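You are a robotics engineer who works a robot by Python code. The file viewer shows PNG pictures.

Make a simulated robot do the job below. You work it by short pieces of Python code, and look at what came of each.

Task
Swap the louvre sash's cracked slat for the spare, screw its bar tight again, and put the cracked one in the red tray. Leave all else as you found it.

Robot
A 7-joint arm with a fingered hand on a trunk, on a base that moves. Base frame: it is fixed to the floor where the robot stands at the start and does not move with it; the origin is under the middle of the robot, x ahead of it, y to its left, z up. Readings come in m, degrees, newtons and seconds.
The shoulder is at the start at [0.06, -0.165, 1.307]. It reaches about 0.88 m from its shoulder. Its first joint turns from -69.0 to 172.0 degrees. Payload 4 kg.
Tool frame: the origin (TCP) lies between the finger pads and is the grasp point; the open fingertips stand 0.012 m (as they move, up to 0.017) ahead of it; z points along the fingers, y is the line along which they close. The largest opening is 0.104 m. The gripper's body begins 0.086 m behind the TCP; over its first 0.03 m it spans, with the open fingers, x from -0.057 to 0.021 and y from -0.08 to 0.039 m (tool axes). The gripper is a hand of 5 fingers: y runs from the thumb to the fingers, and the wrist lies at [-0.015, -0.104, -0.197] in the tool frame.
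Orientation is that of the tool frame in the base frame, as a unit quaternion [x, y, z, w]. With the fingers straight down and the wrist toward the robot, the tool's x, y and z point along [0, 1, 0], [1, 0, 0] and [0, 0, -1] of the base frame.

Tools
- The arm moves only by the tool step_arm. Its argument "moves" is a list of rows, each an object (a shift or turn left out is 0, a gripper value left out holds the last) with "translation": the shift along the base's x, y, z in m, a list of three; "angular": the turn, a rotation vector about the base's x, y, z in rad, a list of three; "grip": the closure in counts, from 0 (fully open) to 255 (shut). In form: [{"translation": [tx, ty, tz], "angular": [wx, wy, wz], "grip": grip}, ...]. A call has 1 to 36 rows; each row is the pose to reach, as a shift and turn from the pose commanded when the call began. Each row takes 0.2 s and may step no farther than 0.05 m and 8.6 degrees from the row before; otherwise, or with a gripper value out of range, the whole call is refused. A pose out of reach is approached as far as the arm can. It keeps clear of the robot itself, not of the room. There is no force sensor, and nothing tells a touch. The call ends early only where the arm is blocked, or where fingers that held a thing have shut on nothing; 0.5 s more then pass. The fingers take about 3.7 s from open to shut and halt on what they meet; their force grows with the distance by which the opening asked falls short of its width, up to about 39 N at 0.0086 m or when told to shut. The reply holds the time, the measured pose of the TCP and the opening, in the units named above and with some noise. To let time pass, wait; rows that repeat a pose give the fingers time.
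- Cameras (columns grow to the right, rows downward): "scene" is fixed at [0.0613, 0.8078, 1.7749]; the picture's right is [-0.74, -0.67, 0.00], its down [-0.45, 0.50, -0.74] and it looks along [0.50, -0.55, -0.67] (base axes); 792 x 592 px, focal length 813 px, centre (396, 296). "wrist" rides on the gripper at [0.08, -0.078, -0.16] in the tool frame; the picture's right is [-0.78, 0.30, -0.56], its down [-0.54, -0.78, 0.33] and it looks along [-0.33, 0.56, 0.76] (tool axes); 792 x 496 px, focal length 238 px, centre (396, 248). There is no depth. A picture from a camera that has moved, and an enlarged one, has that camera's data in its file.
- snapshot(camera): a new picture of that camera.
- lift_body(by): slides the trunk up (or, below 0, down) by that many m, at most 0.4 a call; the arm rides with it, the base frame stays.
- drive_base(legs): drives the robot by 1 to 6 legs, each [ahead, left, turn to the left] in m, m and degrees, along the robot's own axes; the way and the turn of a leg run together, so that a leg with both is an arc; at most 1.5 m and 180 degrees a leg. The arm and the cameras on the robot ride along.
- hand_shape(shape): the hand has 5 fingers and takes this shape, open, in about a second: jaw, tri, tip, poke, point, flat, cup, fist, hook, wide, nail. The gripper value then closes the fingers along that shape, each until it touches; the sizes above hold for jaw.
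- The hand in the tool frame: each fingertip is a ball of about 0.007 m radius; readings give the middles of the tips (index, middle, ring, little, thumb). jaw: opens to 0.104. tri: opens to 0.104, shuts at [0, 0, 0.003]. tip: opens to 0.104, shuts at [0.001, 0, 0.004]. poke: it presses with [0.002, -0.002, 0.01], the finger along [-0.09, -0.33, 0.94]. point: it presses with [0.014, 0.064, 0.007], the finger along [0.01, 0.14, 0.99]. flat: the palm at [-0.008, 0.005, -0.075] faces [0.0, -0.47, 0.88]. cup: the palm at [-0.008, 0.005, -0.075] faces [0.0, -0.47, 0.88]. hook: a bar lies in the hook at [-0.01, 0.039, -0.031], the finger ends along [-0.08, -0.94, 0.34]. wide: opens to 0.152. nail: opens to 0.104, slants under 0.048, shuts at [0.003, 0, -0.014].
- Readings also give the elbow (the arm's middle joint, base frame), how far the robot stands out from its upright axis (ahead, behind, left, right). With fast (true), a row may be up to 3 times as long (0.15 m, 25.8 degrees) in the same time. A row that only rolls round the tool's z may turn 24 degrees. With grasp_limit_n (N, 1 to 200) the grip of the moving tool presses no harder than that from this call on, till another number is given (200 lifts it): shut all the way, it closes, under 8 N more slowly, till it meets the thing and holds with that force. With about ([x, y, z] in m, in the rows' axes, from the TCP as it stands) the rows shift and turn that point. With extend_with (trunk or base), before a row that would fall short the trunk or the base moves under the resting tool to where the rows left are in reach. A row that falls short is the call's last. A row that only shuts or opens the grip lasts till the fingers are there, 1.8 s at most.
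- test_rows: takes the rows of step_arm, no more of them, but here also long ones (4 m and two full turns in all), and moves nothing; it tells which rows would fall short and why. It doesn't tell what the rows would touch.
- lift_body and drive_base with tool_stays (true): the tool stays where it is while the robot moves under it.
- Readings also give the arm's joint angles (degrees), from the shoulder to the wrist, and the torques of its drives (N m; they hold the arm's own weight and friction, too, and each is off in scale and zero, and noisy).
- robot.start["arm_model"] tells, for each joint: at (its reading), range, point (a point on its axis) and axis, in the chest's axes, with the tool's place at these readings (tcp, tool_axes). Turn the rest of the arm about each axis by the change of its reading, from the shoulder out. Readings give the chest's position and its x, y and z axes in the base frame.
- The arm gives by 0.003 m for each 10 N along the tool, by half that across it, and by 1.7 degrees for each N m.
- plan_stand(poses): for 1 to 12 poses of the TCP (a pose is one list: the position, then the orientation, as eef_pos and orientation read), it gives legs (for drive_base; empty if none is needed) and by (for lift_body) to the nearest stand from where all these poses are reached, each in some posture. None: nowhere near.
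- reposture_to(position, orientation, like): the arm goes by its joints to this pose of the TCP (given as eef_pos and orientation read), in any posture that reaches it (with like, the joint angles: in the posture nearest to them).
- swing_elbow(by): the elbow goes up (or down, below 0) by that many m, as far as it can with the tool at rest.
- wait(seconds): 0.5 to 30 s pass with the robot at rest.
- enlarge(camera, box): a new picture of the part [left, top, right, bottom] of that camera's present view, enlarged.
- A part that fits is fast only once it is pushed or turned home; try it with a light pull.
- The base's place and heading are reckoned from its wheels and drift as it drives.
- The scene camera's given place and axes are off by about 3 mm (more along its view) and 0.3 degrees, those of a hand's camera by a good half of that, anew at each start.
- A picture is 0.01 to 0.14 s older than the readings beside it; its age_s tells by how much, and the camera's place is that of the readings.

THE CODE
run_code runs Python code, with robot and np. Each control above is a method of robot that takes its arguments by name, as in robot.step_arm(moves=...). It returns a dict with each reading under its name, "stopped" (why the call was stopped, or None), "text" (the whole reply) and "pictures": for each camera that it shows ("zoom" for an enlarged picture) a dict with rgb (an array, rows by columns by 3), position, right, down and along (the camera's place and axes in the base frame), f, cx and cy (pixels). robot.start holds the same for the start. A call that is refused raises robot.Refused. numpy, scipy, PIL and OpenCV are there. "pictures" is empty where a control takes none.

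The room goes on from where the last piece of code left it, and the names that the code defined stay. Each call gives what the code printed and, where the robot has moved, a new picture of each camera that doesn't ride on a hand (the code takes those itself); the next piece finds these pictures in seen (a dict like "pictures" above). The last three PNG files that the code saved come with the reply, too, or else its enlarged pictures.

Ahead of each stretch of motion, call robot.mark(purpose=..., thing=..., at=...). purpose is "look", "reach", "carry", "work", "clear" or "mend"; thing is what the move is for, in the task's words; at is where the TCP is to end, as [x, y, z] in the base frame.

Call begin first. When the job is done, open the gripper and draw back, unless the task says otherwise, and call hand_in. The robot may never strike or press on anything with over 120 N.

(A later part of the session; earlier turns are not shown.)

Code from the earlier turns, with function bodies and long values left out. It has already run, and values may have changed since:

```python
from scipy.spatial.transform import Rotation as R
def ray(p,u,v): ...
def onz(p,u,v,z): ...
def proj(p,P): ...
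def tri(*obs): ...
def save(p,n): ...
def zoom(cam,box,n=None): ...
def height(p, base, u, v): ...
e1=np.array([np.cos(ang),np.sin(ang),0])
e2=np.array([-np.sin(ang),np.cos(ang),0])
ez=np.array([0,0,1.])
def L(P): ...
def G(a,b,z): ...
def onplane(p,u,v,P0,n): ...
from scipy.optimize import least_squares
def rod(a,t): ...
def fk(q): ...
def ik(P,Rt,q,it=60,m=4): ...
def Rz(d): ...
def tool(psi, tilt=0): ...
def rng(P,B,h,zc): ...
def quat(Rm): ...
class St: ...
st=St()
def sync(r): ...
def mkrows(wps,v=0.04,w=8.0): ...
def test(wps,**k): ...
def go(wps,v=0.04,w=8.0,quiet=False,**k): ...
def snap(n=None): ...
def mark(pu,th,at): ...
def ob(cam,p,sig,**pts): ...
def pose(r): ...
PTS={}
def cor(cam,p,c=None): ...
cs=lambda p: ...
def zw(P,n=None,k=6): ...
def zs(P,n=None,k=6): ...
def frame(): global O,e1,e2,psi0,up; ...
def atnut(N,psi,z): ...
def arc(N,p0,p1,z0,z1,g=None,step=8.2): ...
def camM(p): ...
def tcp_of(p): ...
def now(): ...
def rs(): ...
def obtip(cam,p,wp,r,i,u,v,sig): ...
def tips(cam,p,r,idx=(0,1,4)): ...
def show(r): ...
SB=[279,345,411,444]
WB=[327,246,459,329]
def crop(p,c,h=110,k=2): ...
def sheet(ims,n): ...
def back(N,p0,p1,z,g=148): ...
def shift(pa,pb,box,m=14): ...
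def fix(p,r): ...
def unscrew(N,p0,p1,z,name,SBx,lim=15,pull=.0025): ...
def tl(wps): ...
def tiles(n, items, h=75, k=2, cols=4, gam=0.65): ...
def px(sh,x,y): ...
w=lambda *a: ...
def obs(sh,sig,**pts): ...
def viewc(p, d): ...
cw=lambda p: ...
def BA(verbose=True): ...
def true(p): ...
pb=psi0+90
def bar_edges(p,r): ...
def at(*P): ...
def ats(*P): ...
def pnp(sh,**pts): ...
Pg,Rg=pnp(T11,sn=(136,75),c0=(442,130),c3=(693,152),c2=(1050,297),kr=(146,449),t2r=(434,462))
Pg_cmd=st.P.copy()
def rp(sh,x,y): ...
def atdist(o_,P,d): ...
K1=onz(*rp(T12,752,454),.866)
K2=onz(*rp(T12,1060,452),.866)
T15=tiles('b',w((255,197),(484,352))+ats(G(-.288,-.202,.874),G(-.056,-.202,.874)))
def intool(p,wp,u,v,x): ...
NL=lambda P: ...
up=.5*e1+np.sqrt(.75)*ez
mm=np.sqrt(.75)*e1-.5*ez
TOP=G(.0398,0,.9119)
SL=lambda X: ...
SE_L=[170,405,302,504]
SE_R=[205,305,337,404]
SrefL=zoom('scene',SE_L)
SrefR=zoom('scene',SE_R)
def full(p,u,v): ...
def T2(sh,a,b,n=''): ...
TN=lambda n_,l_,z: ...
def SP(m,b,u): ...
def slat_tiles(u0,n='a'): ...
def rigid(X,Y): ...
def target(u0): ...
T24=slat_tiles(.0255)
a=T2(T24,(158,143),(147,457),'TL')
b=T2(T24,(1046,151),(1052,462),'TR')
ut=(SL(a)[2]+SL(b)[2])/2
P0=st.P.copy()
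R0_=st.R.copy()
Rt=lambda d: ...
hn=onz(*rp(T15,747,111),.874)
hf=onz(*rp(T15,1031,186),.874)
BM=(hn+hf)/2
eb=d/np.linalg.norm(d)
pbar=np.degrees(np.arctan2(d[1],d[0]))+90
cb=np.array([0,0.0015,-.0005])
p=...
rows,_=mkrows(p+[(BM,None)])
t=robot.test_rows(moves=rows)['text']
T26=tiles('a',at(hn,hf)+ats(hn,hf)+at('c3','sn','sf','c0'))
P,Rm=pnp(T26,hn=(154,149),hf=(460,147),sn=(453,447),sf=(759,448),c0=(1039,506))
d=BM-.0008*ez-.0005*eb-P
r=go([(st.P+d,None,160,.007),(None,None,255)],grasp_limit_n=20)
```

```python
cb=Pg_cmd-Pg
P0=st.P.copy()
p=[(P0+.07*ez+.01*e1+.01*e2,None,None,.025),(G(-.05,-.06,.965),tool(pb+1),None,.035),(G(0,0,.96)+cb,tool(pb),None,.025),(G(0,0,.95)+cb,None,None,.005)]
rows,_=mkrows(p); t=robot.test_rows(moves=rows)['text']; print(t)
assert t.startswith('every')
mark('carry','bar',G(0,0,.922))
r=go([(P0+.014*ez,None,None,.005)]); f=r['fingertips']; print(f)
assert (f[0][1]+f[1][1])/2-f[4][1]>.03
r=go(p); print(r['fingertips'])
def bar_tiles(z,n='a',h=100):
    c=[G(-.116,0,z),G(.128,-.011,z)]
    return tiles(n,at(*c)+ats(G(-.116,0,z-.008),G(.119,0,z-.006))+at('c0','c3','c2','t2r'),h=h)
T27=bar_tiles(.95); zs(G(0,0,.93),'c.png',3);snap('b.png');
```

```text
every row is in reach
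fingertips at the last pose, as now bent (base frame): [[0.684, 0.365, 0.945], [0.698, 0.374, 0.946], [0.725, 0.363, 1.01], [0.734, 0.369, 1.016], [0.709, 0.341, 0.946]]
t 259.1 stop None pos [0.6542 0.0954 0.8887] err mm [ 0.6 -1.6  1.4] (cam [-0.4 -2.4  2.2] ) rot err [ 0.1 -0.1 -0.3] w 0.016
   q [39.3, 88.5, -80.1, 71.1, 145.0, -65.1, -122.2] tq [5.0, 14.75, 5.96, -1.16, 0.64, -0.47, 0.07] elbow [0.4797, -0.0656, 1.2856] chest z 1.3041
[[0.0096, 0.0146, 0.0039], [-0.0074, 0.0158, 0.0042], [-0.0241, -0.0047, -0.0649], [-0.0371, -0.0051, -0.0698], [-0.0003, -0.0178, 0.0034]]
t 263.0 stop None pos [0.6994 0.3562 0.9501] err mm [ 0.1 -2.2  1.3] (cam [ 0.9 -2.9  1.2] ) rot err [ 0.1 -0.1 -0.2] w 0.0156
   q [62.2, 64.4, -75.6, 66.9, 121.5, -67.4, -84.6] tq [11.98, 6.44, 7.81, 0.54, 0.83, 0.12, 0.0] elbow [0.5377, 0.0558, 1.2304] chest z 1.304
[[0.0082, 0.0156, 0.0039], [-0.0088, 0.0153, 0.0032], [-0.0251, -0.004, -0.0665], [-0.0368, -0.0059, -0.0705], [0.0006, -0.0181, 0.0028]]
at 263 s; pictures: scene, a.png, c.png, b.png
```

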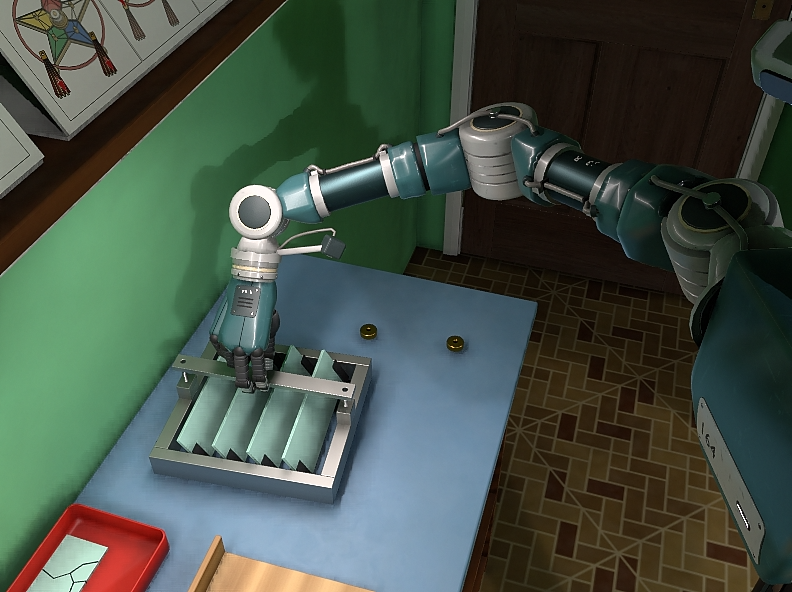

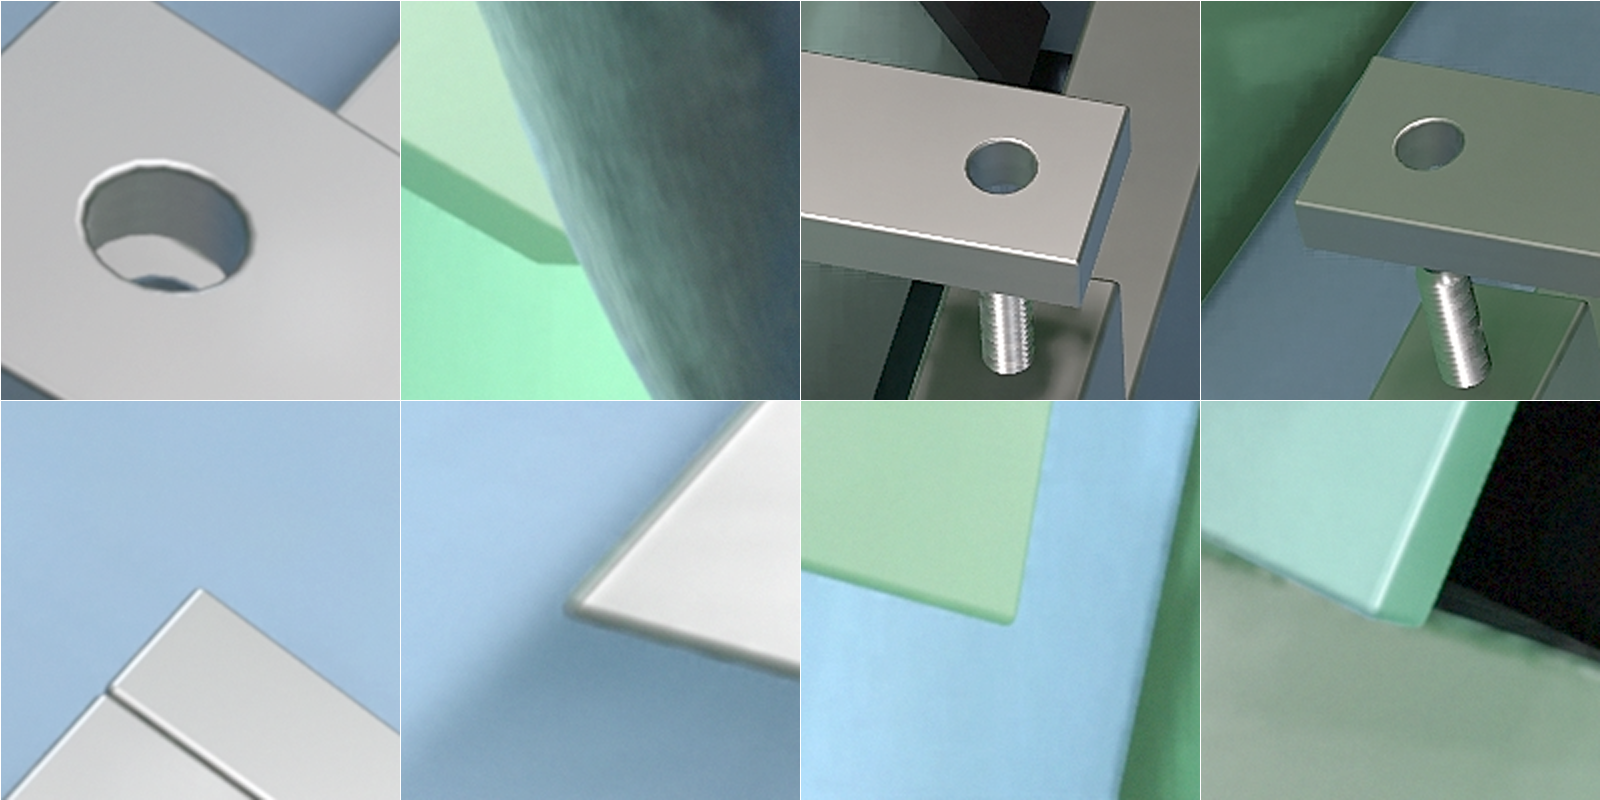

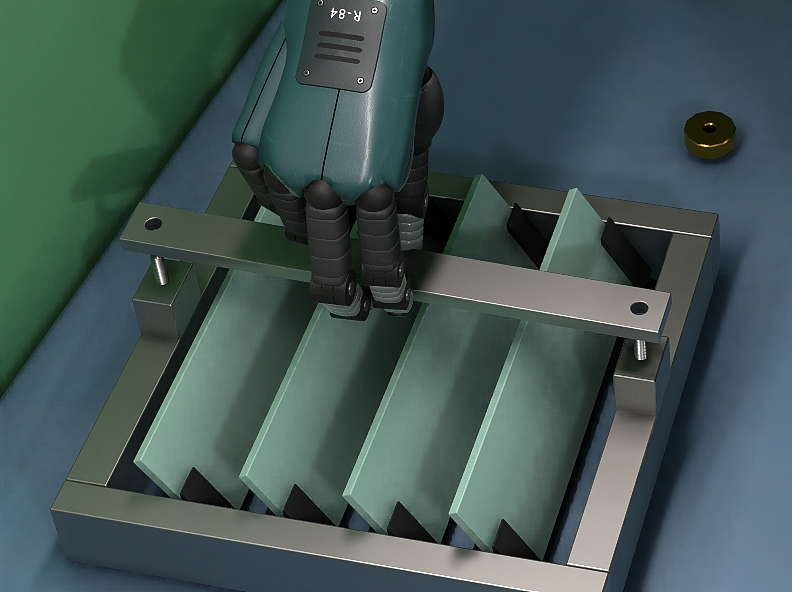

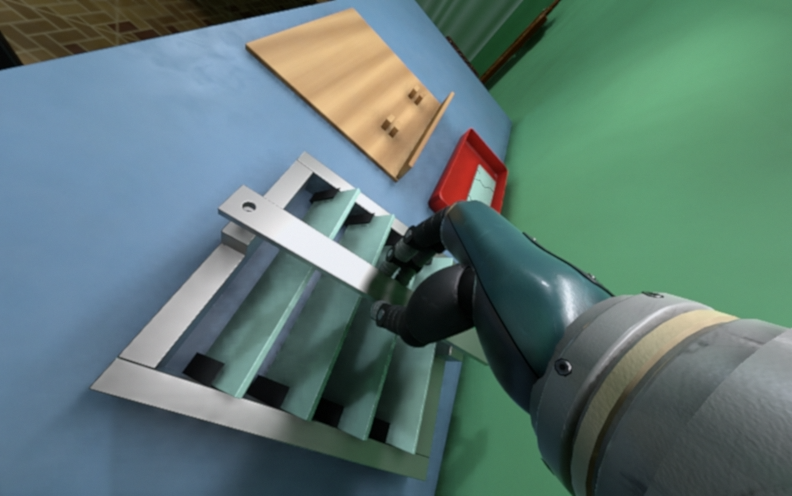

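```python
P,Rm=pnp(T27,c0=(200,587),c3=(568,611),c2=(1014,624),t2r=(1400,620))
BP=dict(hn=(-.116,0,0),hf=(.116,0,0),frb=(.128,-.011,-.008),nlt=(-.1278,.0108,0),nlb=(-.1278,.0108,-.0078),nrt=(-.1278,-.0108,0),flt=(.1278,.0108,0),frt=(.1278,-.0108,0))
def fitbar(sh,ol):
    Mx=np.array([e1,e2,ez]).T
    def X(x,k): return G(*x[:3])+Mx@R.from_rotvec(x[3:]).as_matrix()@np.array(BP[k])
    def res(x):
        o=[]
        for k,q in ol:
            p,u,v=rp(sh,*q); o+=list(proj(p,X(x,k))-[u,v])
        return np.r_[o,x[3]/.03]
    s=least_squares(res,[0,0,.95,0,0,0],x_scale=1e-3); print(np.round(s.fun,1),'rot',np.degrees(s.x[3:]))
    print('near',L(X(s.x,'hn')),'far',L(X(s.x,'hf'))); return s.x
xb=fitbar(T27,[('hn',(166,226)),('frb',(538,263)),('hn',(1001,166)),('hf',(1428,143)),('nlt',(1078,262)),('nlb',(1079,306)),('nrt',(1129,105)),('flt',(1295,202)),('frt',(1372,57))])
```

```text
true [ 0.0002 -0.0009  0.948 ] cmd [0.0006 0.001  0.9488] rot vs cmd [ 0.01  0.03 -0.29] res [ 0.9  0.1 -0.1  1.1 -0.3  0.4 -0.2 -1.8]
[ 2.6  1.   1.  -0.3  1.   0.2  1.6  1.1  1.5 -1.2  2.3 -2.2 -0.6  2.2
  2.  -1.3 -0.1  1.  -2.4] rot [-4.0956 -0.7611 -0.7195]
near [-0.116  -0.0011  0.9467] far [ 0.1159 -0.0039  0.9499]
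at 263 s; pictures: none, as the robot has not moved
```

```python
def barcorr(xb,P,z,kr=.7):
    Mx=np.array([e1,e2,ez]).T; rv=-xb[3:]*[kr,1,1]; Rr=R.from_rotvec(Mx@rv).as_matrix()
    return G(0,0,z)+Rr@(P-G(*xb[:3]))-P,Rr
d,Rr=barcorr(xb,P,.9443)
r=go([(st.P+d,Rr@st.R,None,.003)]); print(r['fingertips'])
T28=bar_tiles(.9443)
```

```text
t 263.7 stop None pos [0.6986 0.3587 0.9457] err mm [ 0.6 -1.9  0.8] (cam [ 0.9 -2.3 -0.1] ) rot err [-0.  -0.1 -0.1] w 0.0156
   q [60.9, 63.2, -74.4, 64.0, 124.4, -69.0, -87.9] tq [12.83, 6.35, 7.71, 0.48, 1.04, 0.0, -0.03] elbow [0.5397, 0.0611, 1.2275] chest z 1.304
[[0.0082, 0.0156, 0.0039], [-0.0088, 0.0153, 0.0032], [-0.0251, -0.004, -0.0665], [-0.0368, -0.0059, -0.0705], [0.0004, -0.0184, 0.0028]]
at 264 s; pictures: scene, a.png
```

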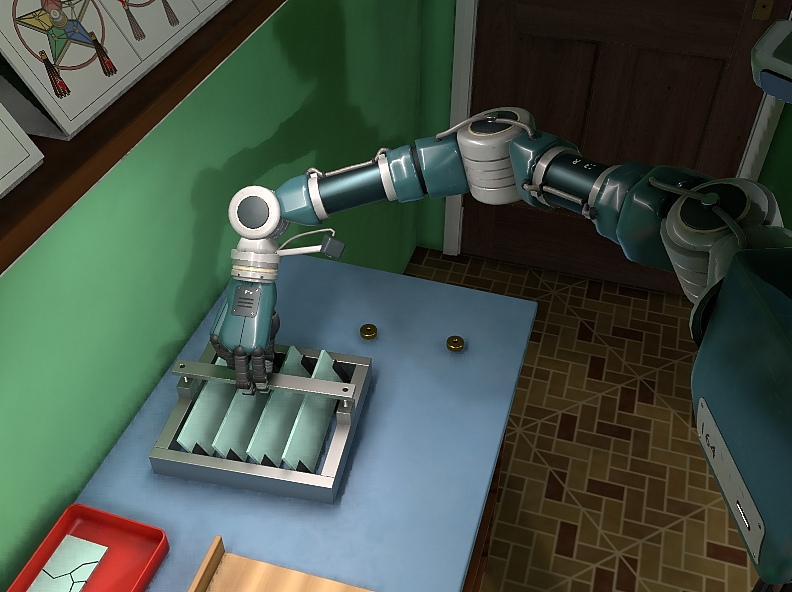

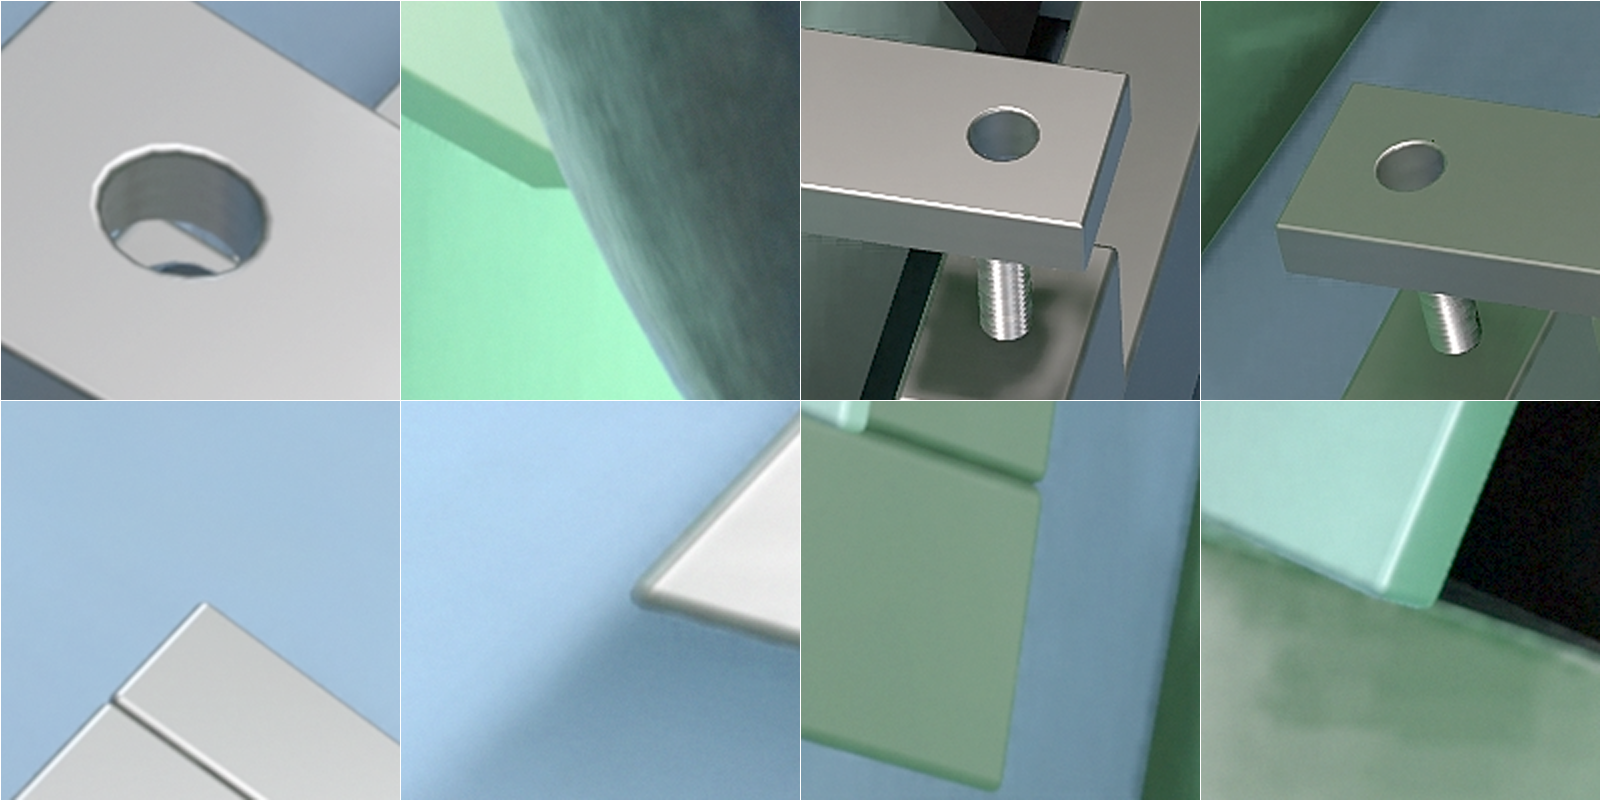

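```python
P,Rm=pnp(T28,c0=(205,602),c3=(634,600),c2=(998,790),t2r=(1404,600))
xb=fitbar(T28,[('hn',(181,210)),('frb',(535,187)),('hn',(1003,133)),('hf',(1410,165)),('nlt',(1083,225)),('nlb',(1084,270)),('nrt',(1129,73)),('flt',(1276,225)),('frt',(1353,81))])
```

```text
true [-0.0002  0.0014  0.9458] cmd [0.0006 0.0036 0.9449] rot vs cmd [-0.24 -0.26 -0.2 ] res [-0.1  0.2 -0.2  0.4 -0.4  0.8  0.6 -1.3]
[ 1.9  0.6  0.8  0.2  0.8  0.6  1.1  0.8  1.3 -1.   2.2 -1.6 -0.6  1.4
  2.1 -1.2 -1.3  1.3 -1.4] rot [-2.35    0.0229  0.6644]
near [-0.1164 -0.0015  0.9461] far [0.1156 0.0012 0.946 ]
at 264 s; pictures: none, as the robot has not moved
```

```python
d,Rr=barcorr(xb,P,.9448,kr=.3)
r=go([(st.P+d,Rr@st.R),(st.P+d-.004*ez,None,None,.0015),(st.P+d-.010*ez,None,None,.003)]); print(r['fingertips'])
T29=bar_tiles(.935)
```

```text
t 265.2 stop None pos [0.6996 0.3588 0.9346] err mm [ 1.3 -2.1  1. ] (cam [ 1.7 -2.6  1.4] ) rot err [-0.1 -0.2 -0. ] w 0.0154
   q [59.6, 62.2, -74.0, 62.3, 125.1, -68.4, -89.1] tq [12.43, 7.18, 7.33, 0.94, 0.96, 0.18, -0.05] elbow [0.5374, 0.0661, 1.2198] chest z 1.3041
[[0.0095, 0.0145, 0.0035], [-0.0088, 0.0153, 0.0032], [-0.0251, -0.004, -0.0665], [-0.0368, -0.0059, -0.0705], [0.0004, -0.0184, 0.0028]]
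at 265 s; pictures: scene, a.png
```

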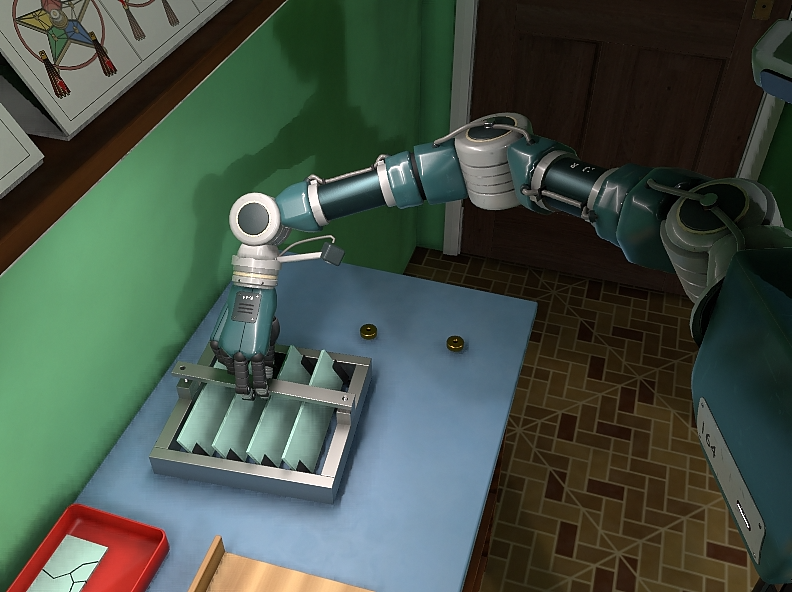

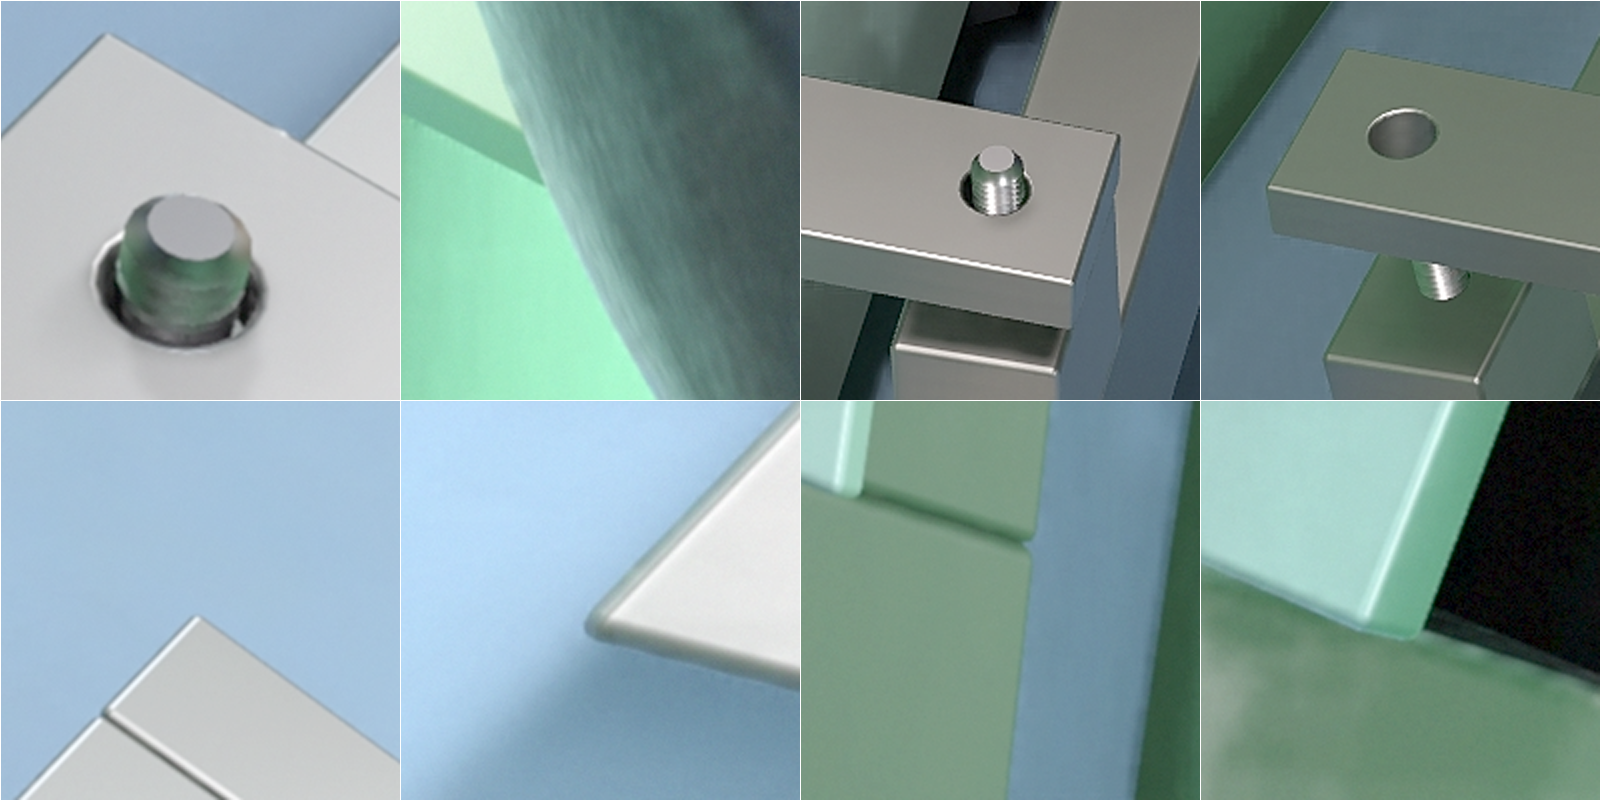

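```python
P,Rm=pnp(T29,c0=(197,615),c3=(588,631),t2r=(1390,631))
xb=fitbar(T29,[('hn',(178,284)),('hn',(995,188)),('hf',(1402,133)),('nlt',(1071,281)),('nlb',(1070,328)),('nrt',(1119,135)),('flt',(1267,186)),('frt',(1346,48))])
for z in (.9415,.9425,.943): print(L(onz(*rp(T29,1402,133),z)))
```

```text
true [0.0008 0.0022 0.9353] cmd [0.001  0.0037 0.9336] rot vs cmd [-0.28 -0.05 -0.02] res [ 0.7  0.2 -0.2  0.6 -0.1 -0.9]
[ 3.2  1.   1.2  0.5  0.7  0.5  2.8 -0.   2.7 -1.9  0.6  0.7  1.8 -1.
 -1.8  0.2 -0.7] rot [-1.1856 -3.2765  0.2732]
near [-0.1156 -0.0002  0.929 ] far [0.116  0.0011 0.9422]
[0.1165 0.0003 0.9415]
[0.116  0.0012 0.9425]
[0.1157 0.0016 0.943 ]
at 265 s; pictures: none, as the robot has not moved
```

```python
mark('mend','bar',G(0,0,.932))
R1=Rz(-.45)@st.R; P1=st.P-.0008*e2-.0003*e1
r=go([(P1,R1),(P1-.0012*ez,rod(e2,np.radians(1.5))@R1)]); print(r['fingertips'])
T30=bar_tiles(.935)
```

```text
t 266.1 stop None pos [0.699  0.3576 0.9323] err mm [ 0.5 -2.5 -0.1] (cam [ 1.9 -2.   1.4] ) rot err [-0.1  0.1 -0.2] w 0.0154
   q [59.6, 61.2, -73.9, 60.3, 125.5, -69.8, -88.7] tq [12.52, 7.27, 6.99, 1.03, 0.98, 0.03, 0.01] elbow [0.5391, 0.0733, 1.2186] chest z 1.304
[[0.0095, 0.0145, 0.0035], [-0.0088, 0.0153, 0.0032], [-0.0251, -0.004, -0.0665], [-0.0368, -0.0059, -0.0705], [0.0004, -0.0184, 0.0028]]
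at 266 s; pictures: scene, a.png
```

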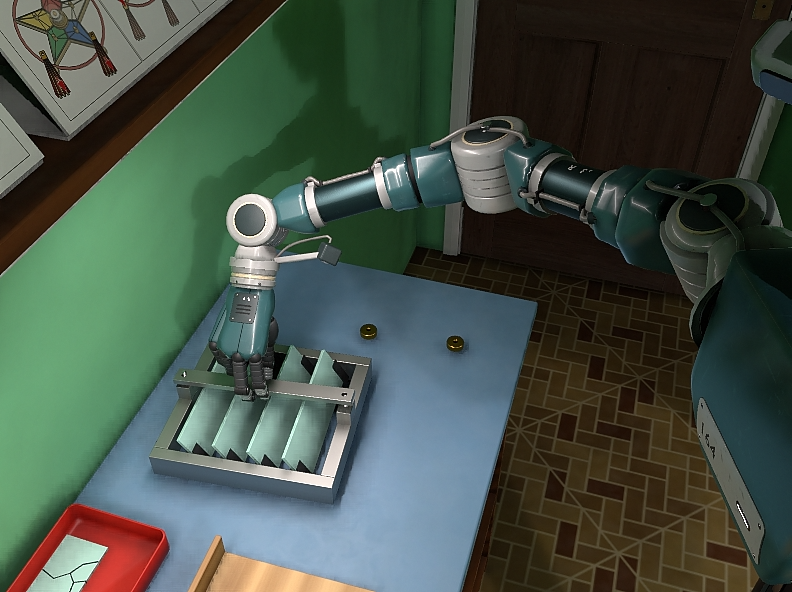

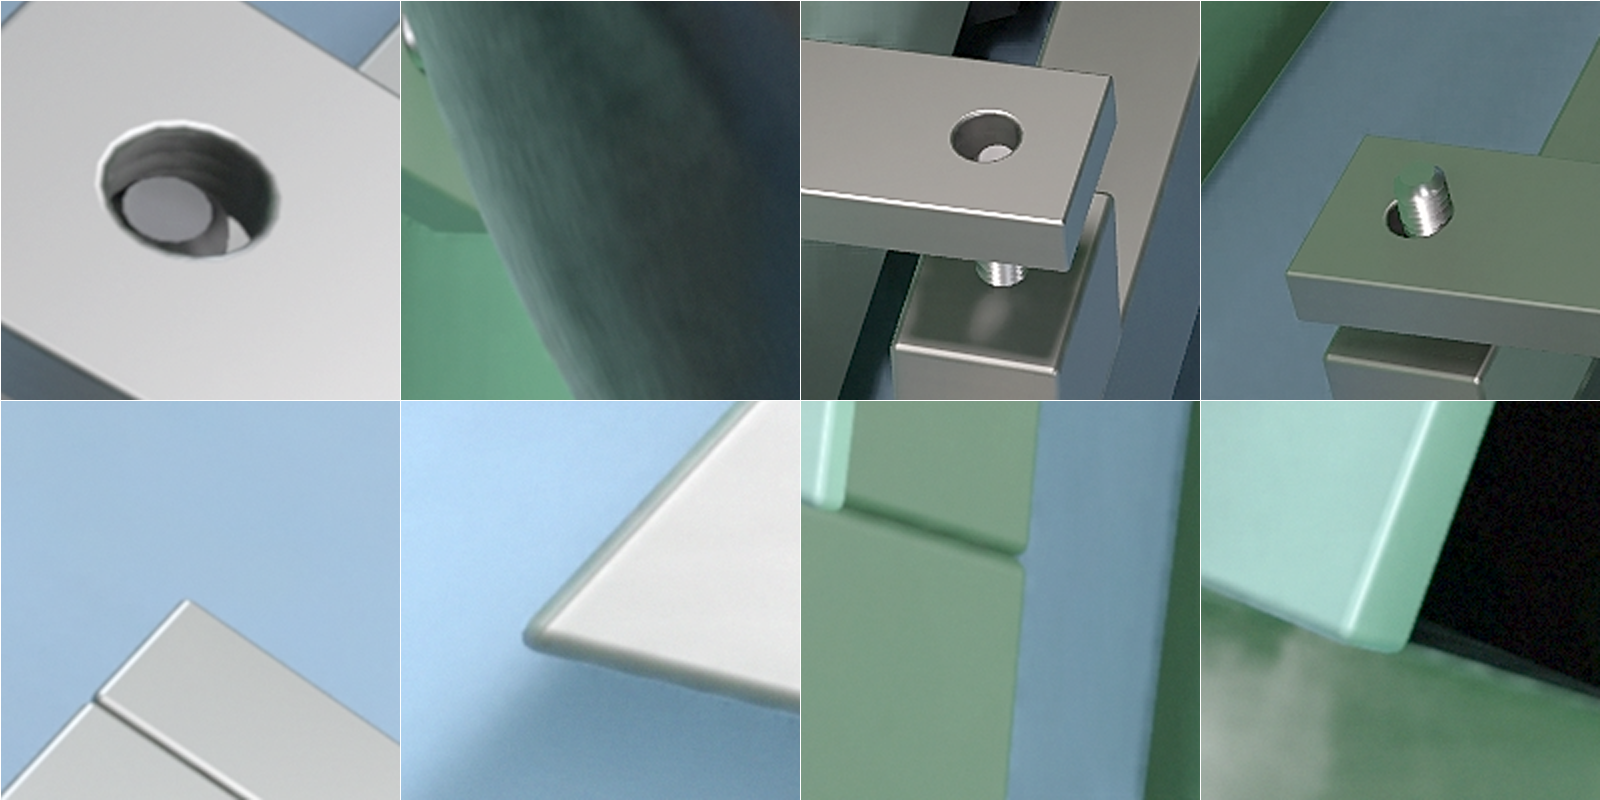

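```python
mark('carry','bar',G(0,0,.923))
R1=rod(e2,np.radians(-1.8))@st.R; P1=st.P-.0007*e1
r=go([(P1-.003*ez,R1),(P1-.0098*ez,None,None,.0025)]); print(r['fingertips'])
T31=tiles('a',ats(G(-.116,0,.92),G(.116,0,.92),K1,K2),h=100)
```

```text
t 267.2 stop None pos [0.6988 0.3569 0.9242] err mm [ 0.9 -2.8  1.6] (cam [ 1.  -2.6  2.5] ) rot err [-0.1  0.2 -0.3] w 0.0154
   q [58.0, 62.1, -73.5, 62.0, 125.5, -67.2, -89.9] tq [12.06, 7.21, 6.9, 0.38, 0.86, -0.01, -0.03] elbow [0.5375, 0.0645, 1.2172] chest z 1.3041
[[0.0095, 0.0145, 0.0035], [-0.0088, 0.0153, 0.0032], [-0.0251, -0.004, -0.0665], [-0.0368, -0.0059, -0.0705], [0.0004, -0.0184, 0.0028]]
at 267 s; pictures: scene, a.png
```

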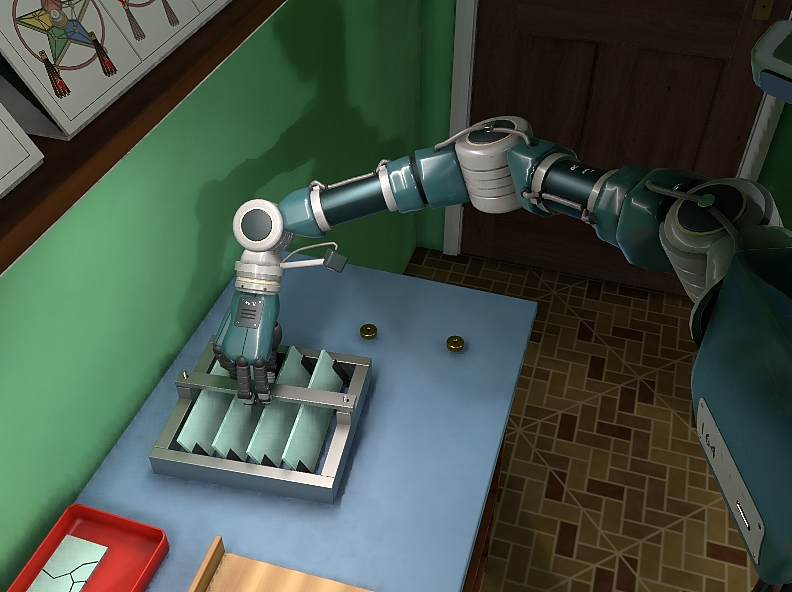

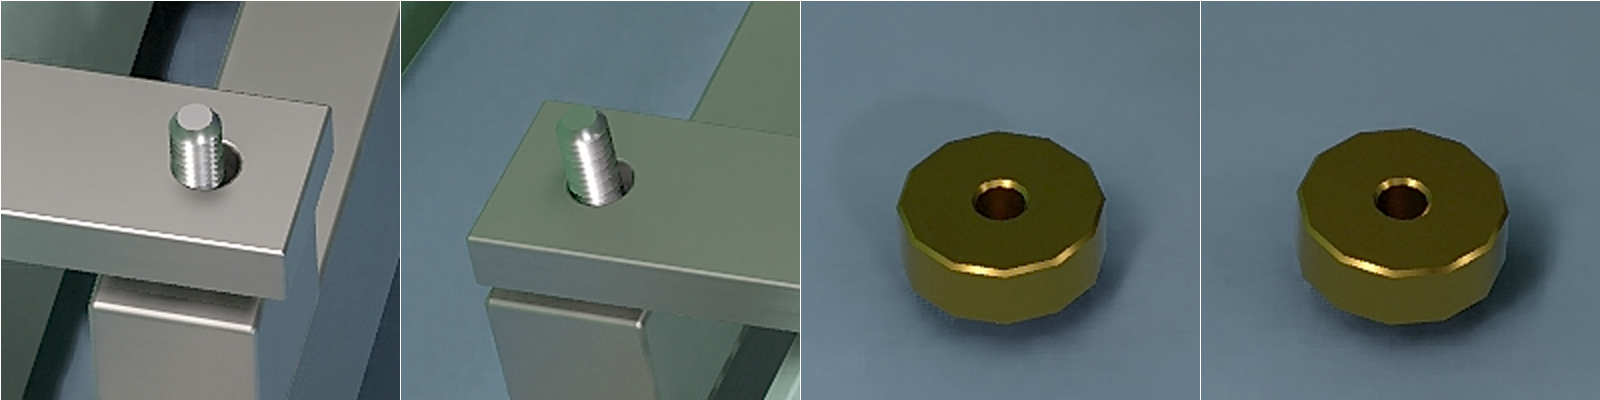

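```python
K1=onz(*rp(T31,1000,199),.866);K2=onz(*rp(T31,1403,198),.866);print(L(K1),L(K2))
r=go([(st.P-.001*ez+.0005*e1,None)])
mark('clear','bar',st.P+.035*ez)
r=go([(None,None,155),(st.P+.03*ez,None,None,.015)])
ck=np.array([0,.0015,-.0005])
p=[(G(-.04,-.08,.96),tool(120),148),(K1+ck+.06*ez+.01*e2,tool(120)),(K1+ck+.018*ez,None,None,.018)]
rows,_=mkrows(p+[(K1,None)]); t=robot.test_rows(moves=rows)['text']; print(t)
assert t.startswith('every')
mark('reach','near nut of the bar',K1)
r=go(p); print(r['fingertips'])
T32=tiles('a',at(K1,K2,'sn','sf')+ats(G(-.116,0,.92),G(.116,0,.92)),h=100)
```

```text
[-0.1013 -0.2016  0.866 ] [-0.2412 -0.2025  0.866 ]
t 267.6 stop None pos [0.699  0.3569 0.9237] err mm [ 0.7 -3.1  2.1] (cam [ 0.7 -2.9  3. ] ) rot err [-0.1  0.2 -0.3] w 0.0155
   q [57.9, 61.9, -73.4, 61.7, 125.5, -67.2, -90.0] tq [11.82, 6.98, 6.74, 0.38, 0.61, 0.1, -0.04] elbow [0.5356, 0.0668, 1.2127] chest z 1.3041
t 269.7 stop None pos [0.6979 0.3572 0.9514] err mm [-0.4 -2.8 -0.2] (cam [ 0.4 -3.6  2.1] ) rot err [-0.1  0.2 -0.2] w 0.0401
   q [60.0, 63.9, -72.4, 64.8, 124.3, -69.1, -86.7] tq [12.65, 6.74, 7.34, 0.46, 0.87, 0.0, 0.04] elbow [0.5371, 0.0537, 1.2246] chest z 1.304
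every row is in reach
fingertips at the last pose, as now bent (base frame): [[0.692, 0.15, 0.863], [0.708, 0.159, 0.863], [0.739, 0.137, 0.923], [0.75, 0.14, 0.929], [0.728, 0.106, 0.864]]
t 272.2 stop None pos [0.7142 0.1325 0.8836] err mm [ 0.5 -1.   0.1] (cam [ 0.5 -1.6  0.5] ) rot err [ 0.1  0.1 -0.3] w 0.0418
   q [43.3, 77.4, -74.5, 54.7, 139.0, -72.1, -116.7] tq [6.83, 13.81, 5.51, -0.8, 0.6, -0.21, 0.05] elbow [0.5041, -0.0255, 1.2405] chest z 1.3054
[[0.0088, 0.0289, 0.0041], [-0.0082, 0.0295, 0.0048], [-0.0252, -0.0074, -0.0553], [-0.0356, -0.0097, -0.0623], [0.0004, -0.03, 0.0021]]
at 272 s; pictures: scene, a.png
```

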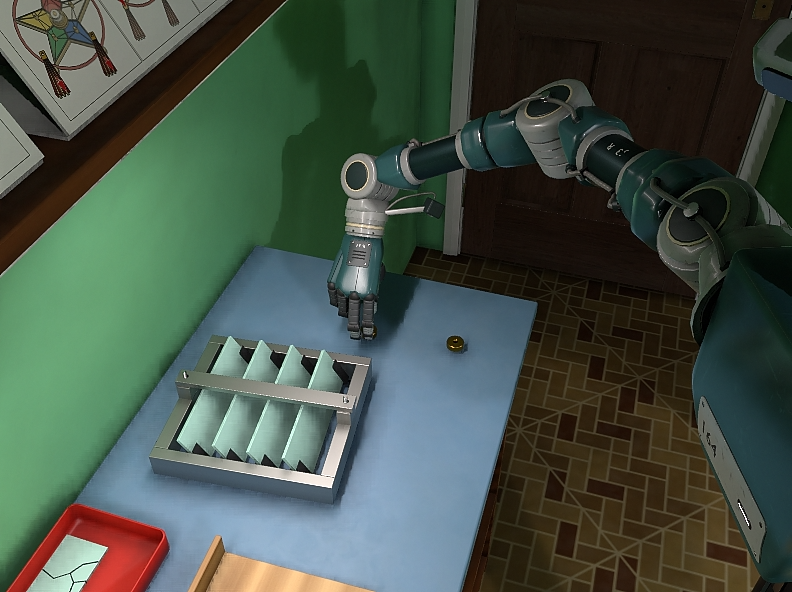

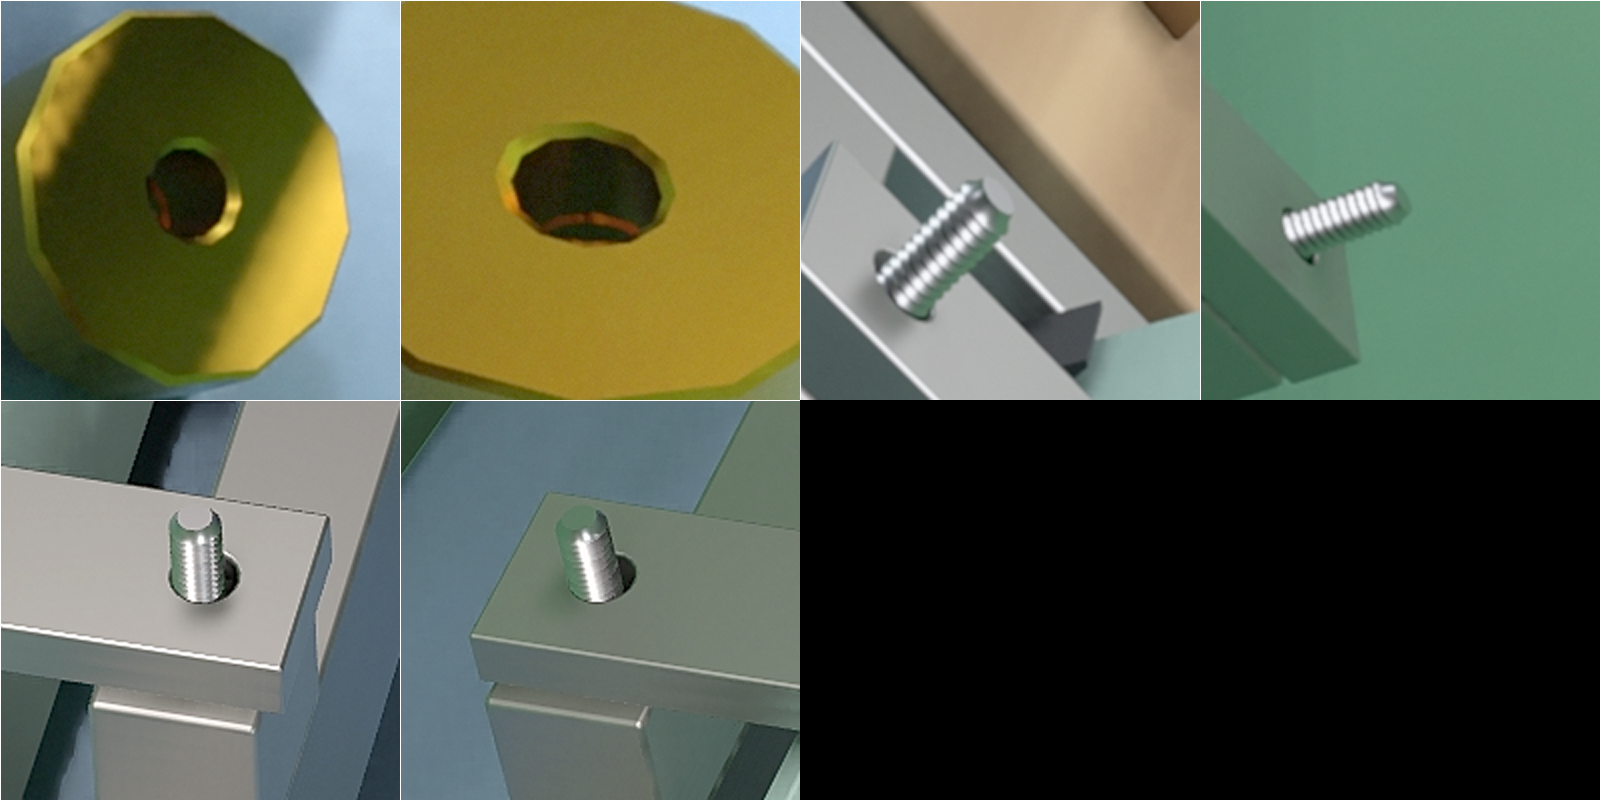

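```python
PTS['K1'],PTS['K2']=K1,K2
P,Rm=pnp(T32,K1=(194,191),K2=(586,184),sn=(997,201),sf=(1401,201))
d=K1-.0016*ez-P
r=go([(st.P+d,None,160,.007),(None,None,255)],grasp_limit_n=15); f=r['fingertips']; print(f)
W33=fix(zoom('wrist',WB,'b.png'),r)
assert (f[0][1]+f[1][1])/2-f[4][1]>.03
P0=st.P.copy(); SN=PTS['sn'].copy();SN[2]=0; SFp=PTS['sf'].copy();SFp[2]=0
cn=np.array([-.0005,.001,0])
p=[(P0+.015*ez,None,None,.008),(P0+.075*ez+.015*e2,tool(124),None,.03),(G(-.114,-.04,.972),tool(160),None,.035),(SN+cn+.968*ez,tool(170),None,.02),(SN+cn+.9535*ez,None,None,.006)]
rows,_=mkrows(p); t=robot.test_rows(moves=rows)['text']; print(t)
assert t.startswith('every')
mark('carry','near nut of the bar',SN+.941*ez)
r=go(p); print(r['fingertips'])
W34=fix(zoom('wrist',WB),r);S34=zoom('scene',SB); sheet([crop(W33,(380,260),130),crop(W34,(380,260),130),crop(S34,(396,270),130)],'b.png'); snap('c.png')
T34=tiles('a',at('c3','t2r','c2',G(-.1065,-.101,.89)))
```

```text
true [-0.0998 -0.2018  0.8835] cmd [-0.1006 -0.2003  0.8835] rot vs cmd [ 0.16  0.23 -0.19] res [-0.6  1.5  0.8 -0.3 -0.3 -1.4 -0.4  0.1]
t 274.7 stop None pos [0.7122 0.132  0.8649] err mm [-0.2 -0.9  0.5] (cam [ 0.2 -2.1  1.5] ) rot err [-0.   0.1 -0.3] w 0.0198
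   q [41.5, 75.4, -74.4, 52.2, 139.8, -71.3, -118.6] tq [7.06, 13.92, 5.45, -1.27, 0.74, -0.36, -0.03] elbow [0.5061, -0.0181, 1.2327] chest z 1.3054
[[0.0084, 0.0148, 0.0044], [-0.0084, 0.0157, 0.004], [-0.0242, -0.007, -0.0605], [-0.036, -0.0083, -0.0664], [0.0004, -0.0204, 0.0032]]
every row is in reach
fingertips at the last pose, as now bent (base frame): [[0.583, 0.292, 0.95], [0.585, 0.309, 0.95], [0.611, 0.321, 1.015], [0.613, 0.332, 1.021], [0.619, 0.294, 0.951]]
t 279.1 stop None pos [0.5995 0.2983 0.9535] err mm [ 0.8 -1.3  0. ] (cam [-0.3 -2.   0.9] ) rot err [-0.1  0.1  0. ] w 0.0185
   q [58.4, 67.7, -73.0, 82.8, 114.4, -90.0, -113.6] tq [10.81, 7.33, 7.53, 1.17, 0.85, -0.37, 0.05] elbow [0.5347, 0.0351, 1.2323] chest z 1.3045
[[0.0096, 0.0136, 0.0038], [-0.0093, 0.0164, 0.0038], [-0.0251, -0.0055, -0.0655], [-0.0375, -0.0061, -0.0707], [0.0003, -0.0193, 0.0024]]
at 279 s; pictures: scene, b.png, c.png, a.png
```

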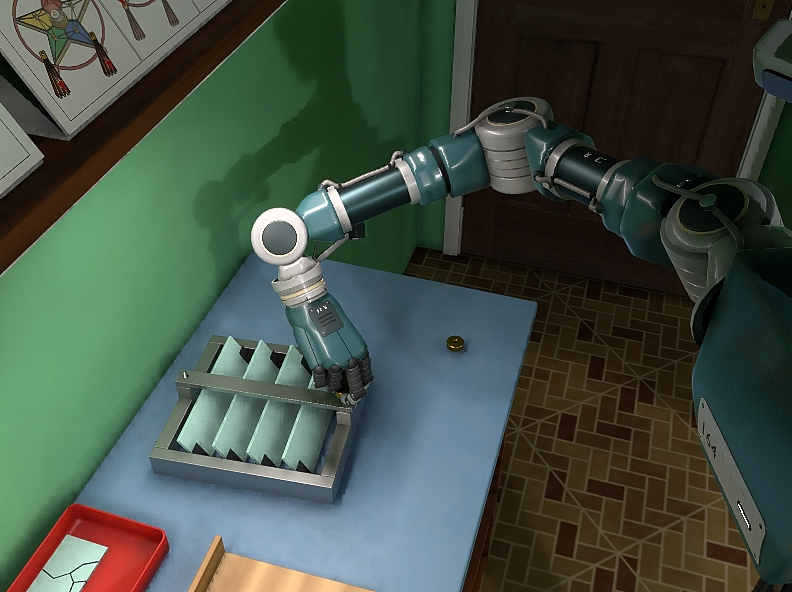

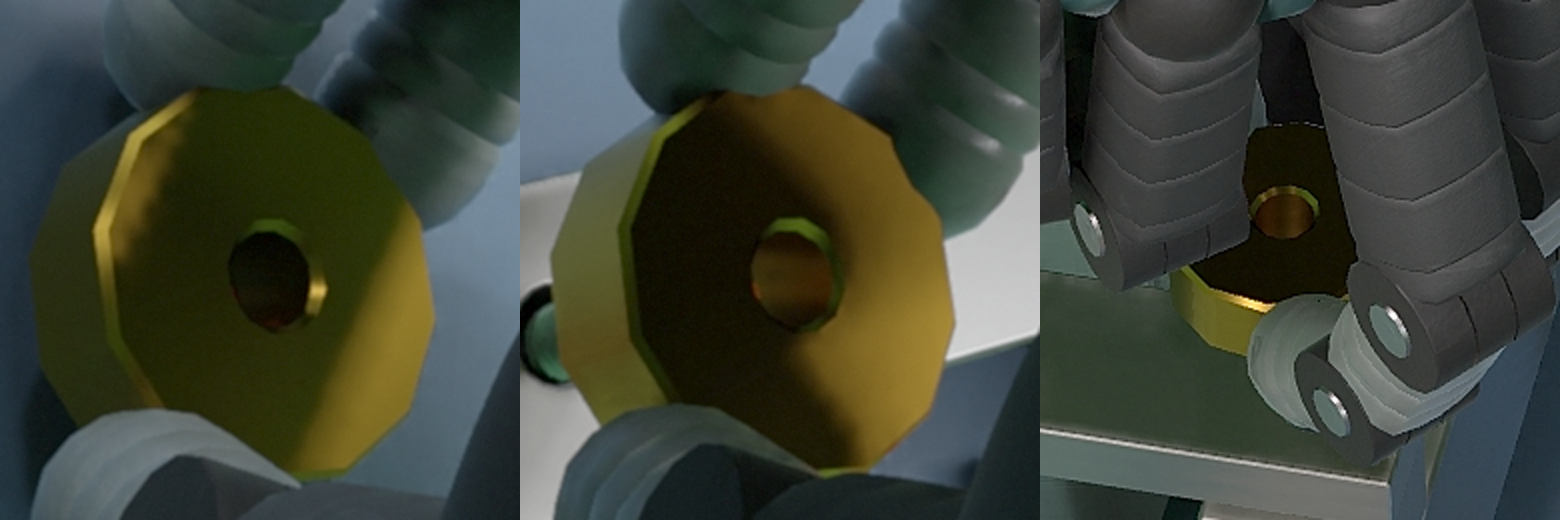

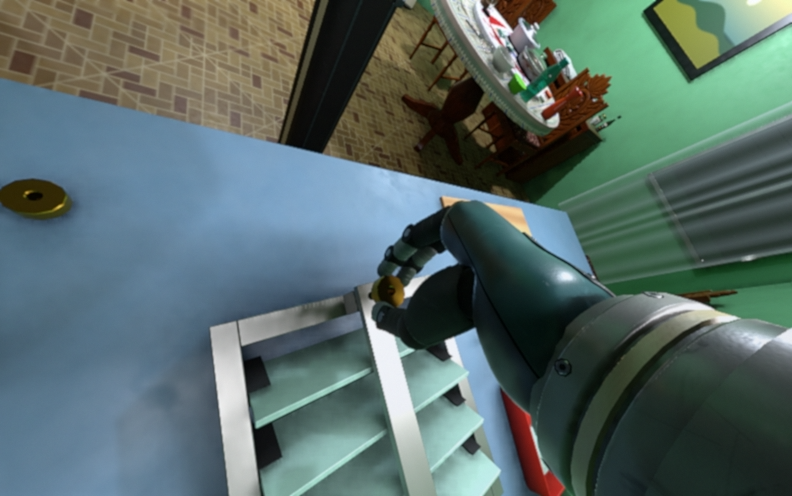

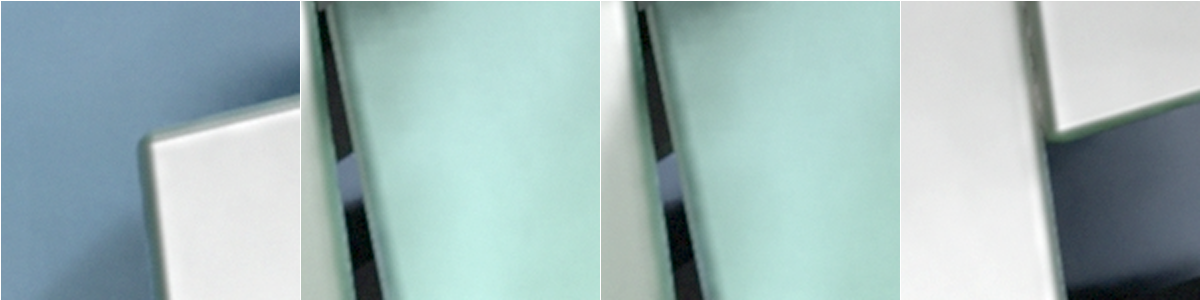

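```python
PTS['bnr']=onz(*rp(T32,329,515),.9224);PTS['bnl']=onz(*rp(T32,280,668),.9224);PTS['bfl']=onz(*rp(T32,471,635),.9224);PTS['bfr']=onz(*rp(T32,548,492),.9224)
print({k:L(PTS[k]) for k in('bnr','bnl','bfl','bfr')})
T34=tiles('a',at('c3','K2','bnr'),cols=3,h=100)
from scipy.ndimage import map_coordinates,gaussian_filter
from scipy.optimize import minimize
def projn(p,X):
    q=X-p['position']; a=q@p['along']; return np.c_[p['cx']+p['f']*(q@p['right'])/a,p['cy']+p['f']*(q@p['down'])/a]
def ring(x,Rr,z):
    a=np.radians(np.arange(13)*30)+x[5]; V=np.c_[Rr*np.cos(a),Rr*np.sin(a),np.full(13,z)]
    return x[:3]+V@R.from_rotvec([x[3],x[4],0]).as_matrix().T
def fitnut(ol,X0,free=False,fixR=None):
    # ol: (camera, kind, u, v); kind c: hole centre, t: top outer vertex, b: bottom vertex
    def res(x):
        Rr,hb=(x[6],x[7]) if free else NUT
        o=[]
        for p,k,u,v in ol:
            if k=='c': o+=list(2*(proj(p,x[:3])-[u,v]))
            else:
                e=projn(p,ring(x,Rr,-.0007 if k=='t' else -hb))-[u,v]; o+=list(e[np.argmin((e**2).sum(1))])
        if free: o+=[x[3]*1e3,x[4]*1e3,(x[2]-X0[2])*1e5]
        return np.array(o)
    s=min((least_squares(res,np.r_[X0,0,0,np.radians(a),[.014,.01] if free else []],x_scale=1e-3) for a in(0,10,20)),key=lambda s:s.cost)
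    print('rms',np.sqrt(np.mean(s.fun**2)).round(2),'tilt',np.degrees(s.x[3:6]),s.x[6:]); return s.x
def cl(p,ox,c,h,**k):
    return [(p,kk,c[0]-h+(x-ox)/2,c[1]-h+y/2) for kk,l in k.items() for x,y in l]
cl=lambda p,ox,cc,h,**k:[(p,kk,cc[0]-h+(x-ox)/2,cc[1]-h+y/2) for kk,l in k.items() for x,y in l]
x=fitnut(cl(cw(W33),0,(380,260),130,c=[(278,276)],t=[(93,232),(105,342),(126,143),(420,218),(436,320),(410,412),(348,474)],b=[(29,262),(40,356),(62,172)]),K1,True); NUT=x[6:]
```

```text
{'bnr': array([-0.1279, -0.0134,  0.9224]), 'bnl': array([-0.1277,  0.0099,  0.9224]), 'bfl': array([0.1276, 0.01  , 0.9224]), 'bfr': array([ 0.1276, -0.0132,  0.9224])}
rms 1.37 tilt [ 0.0055 -0.0068 15.776 ] [0.0139 0.0098]
at 279 s; pictures: a.png
```

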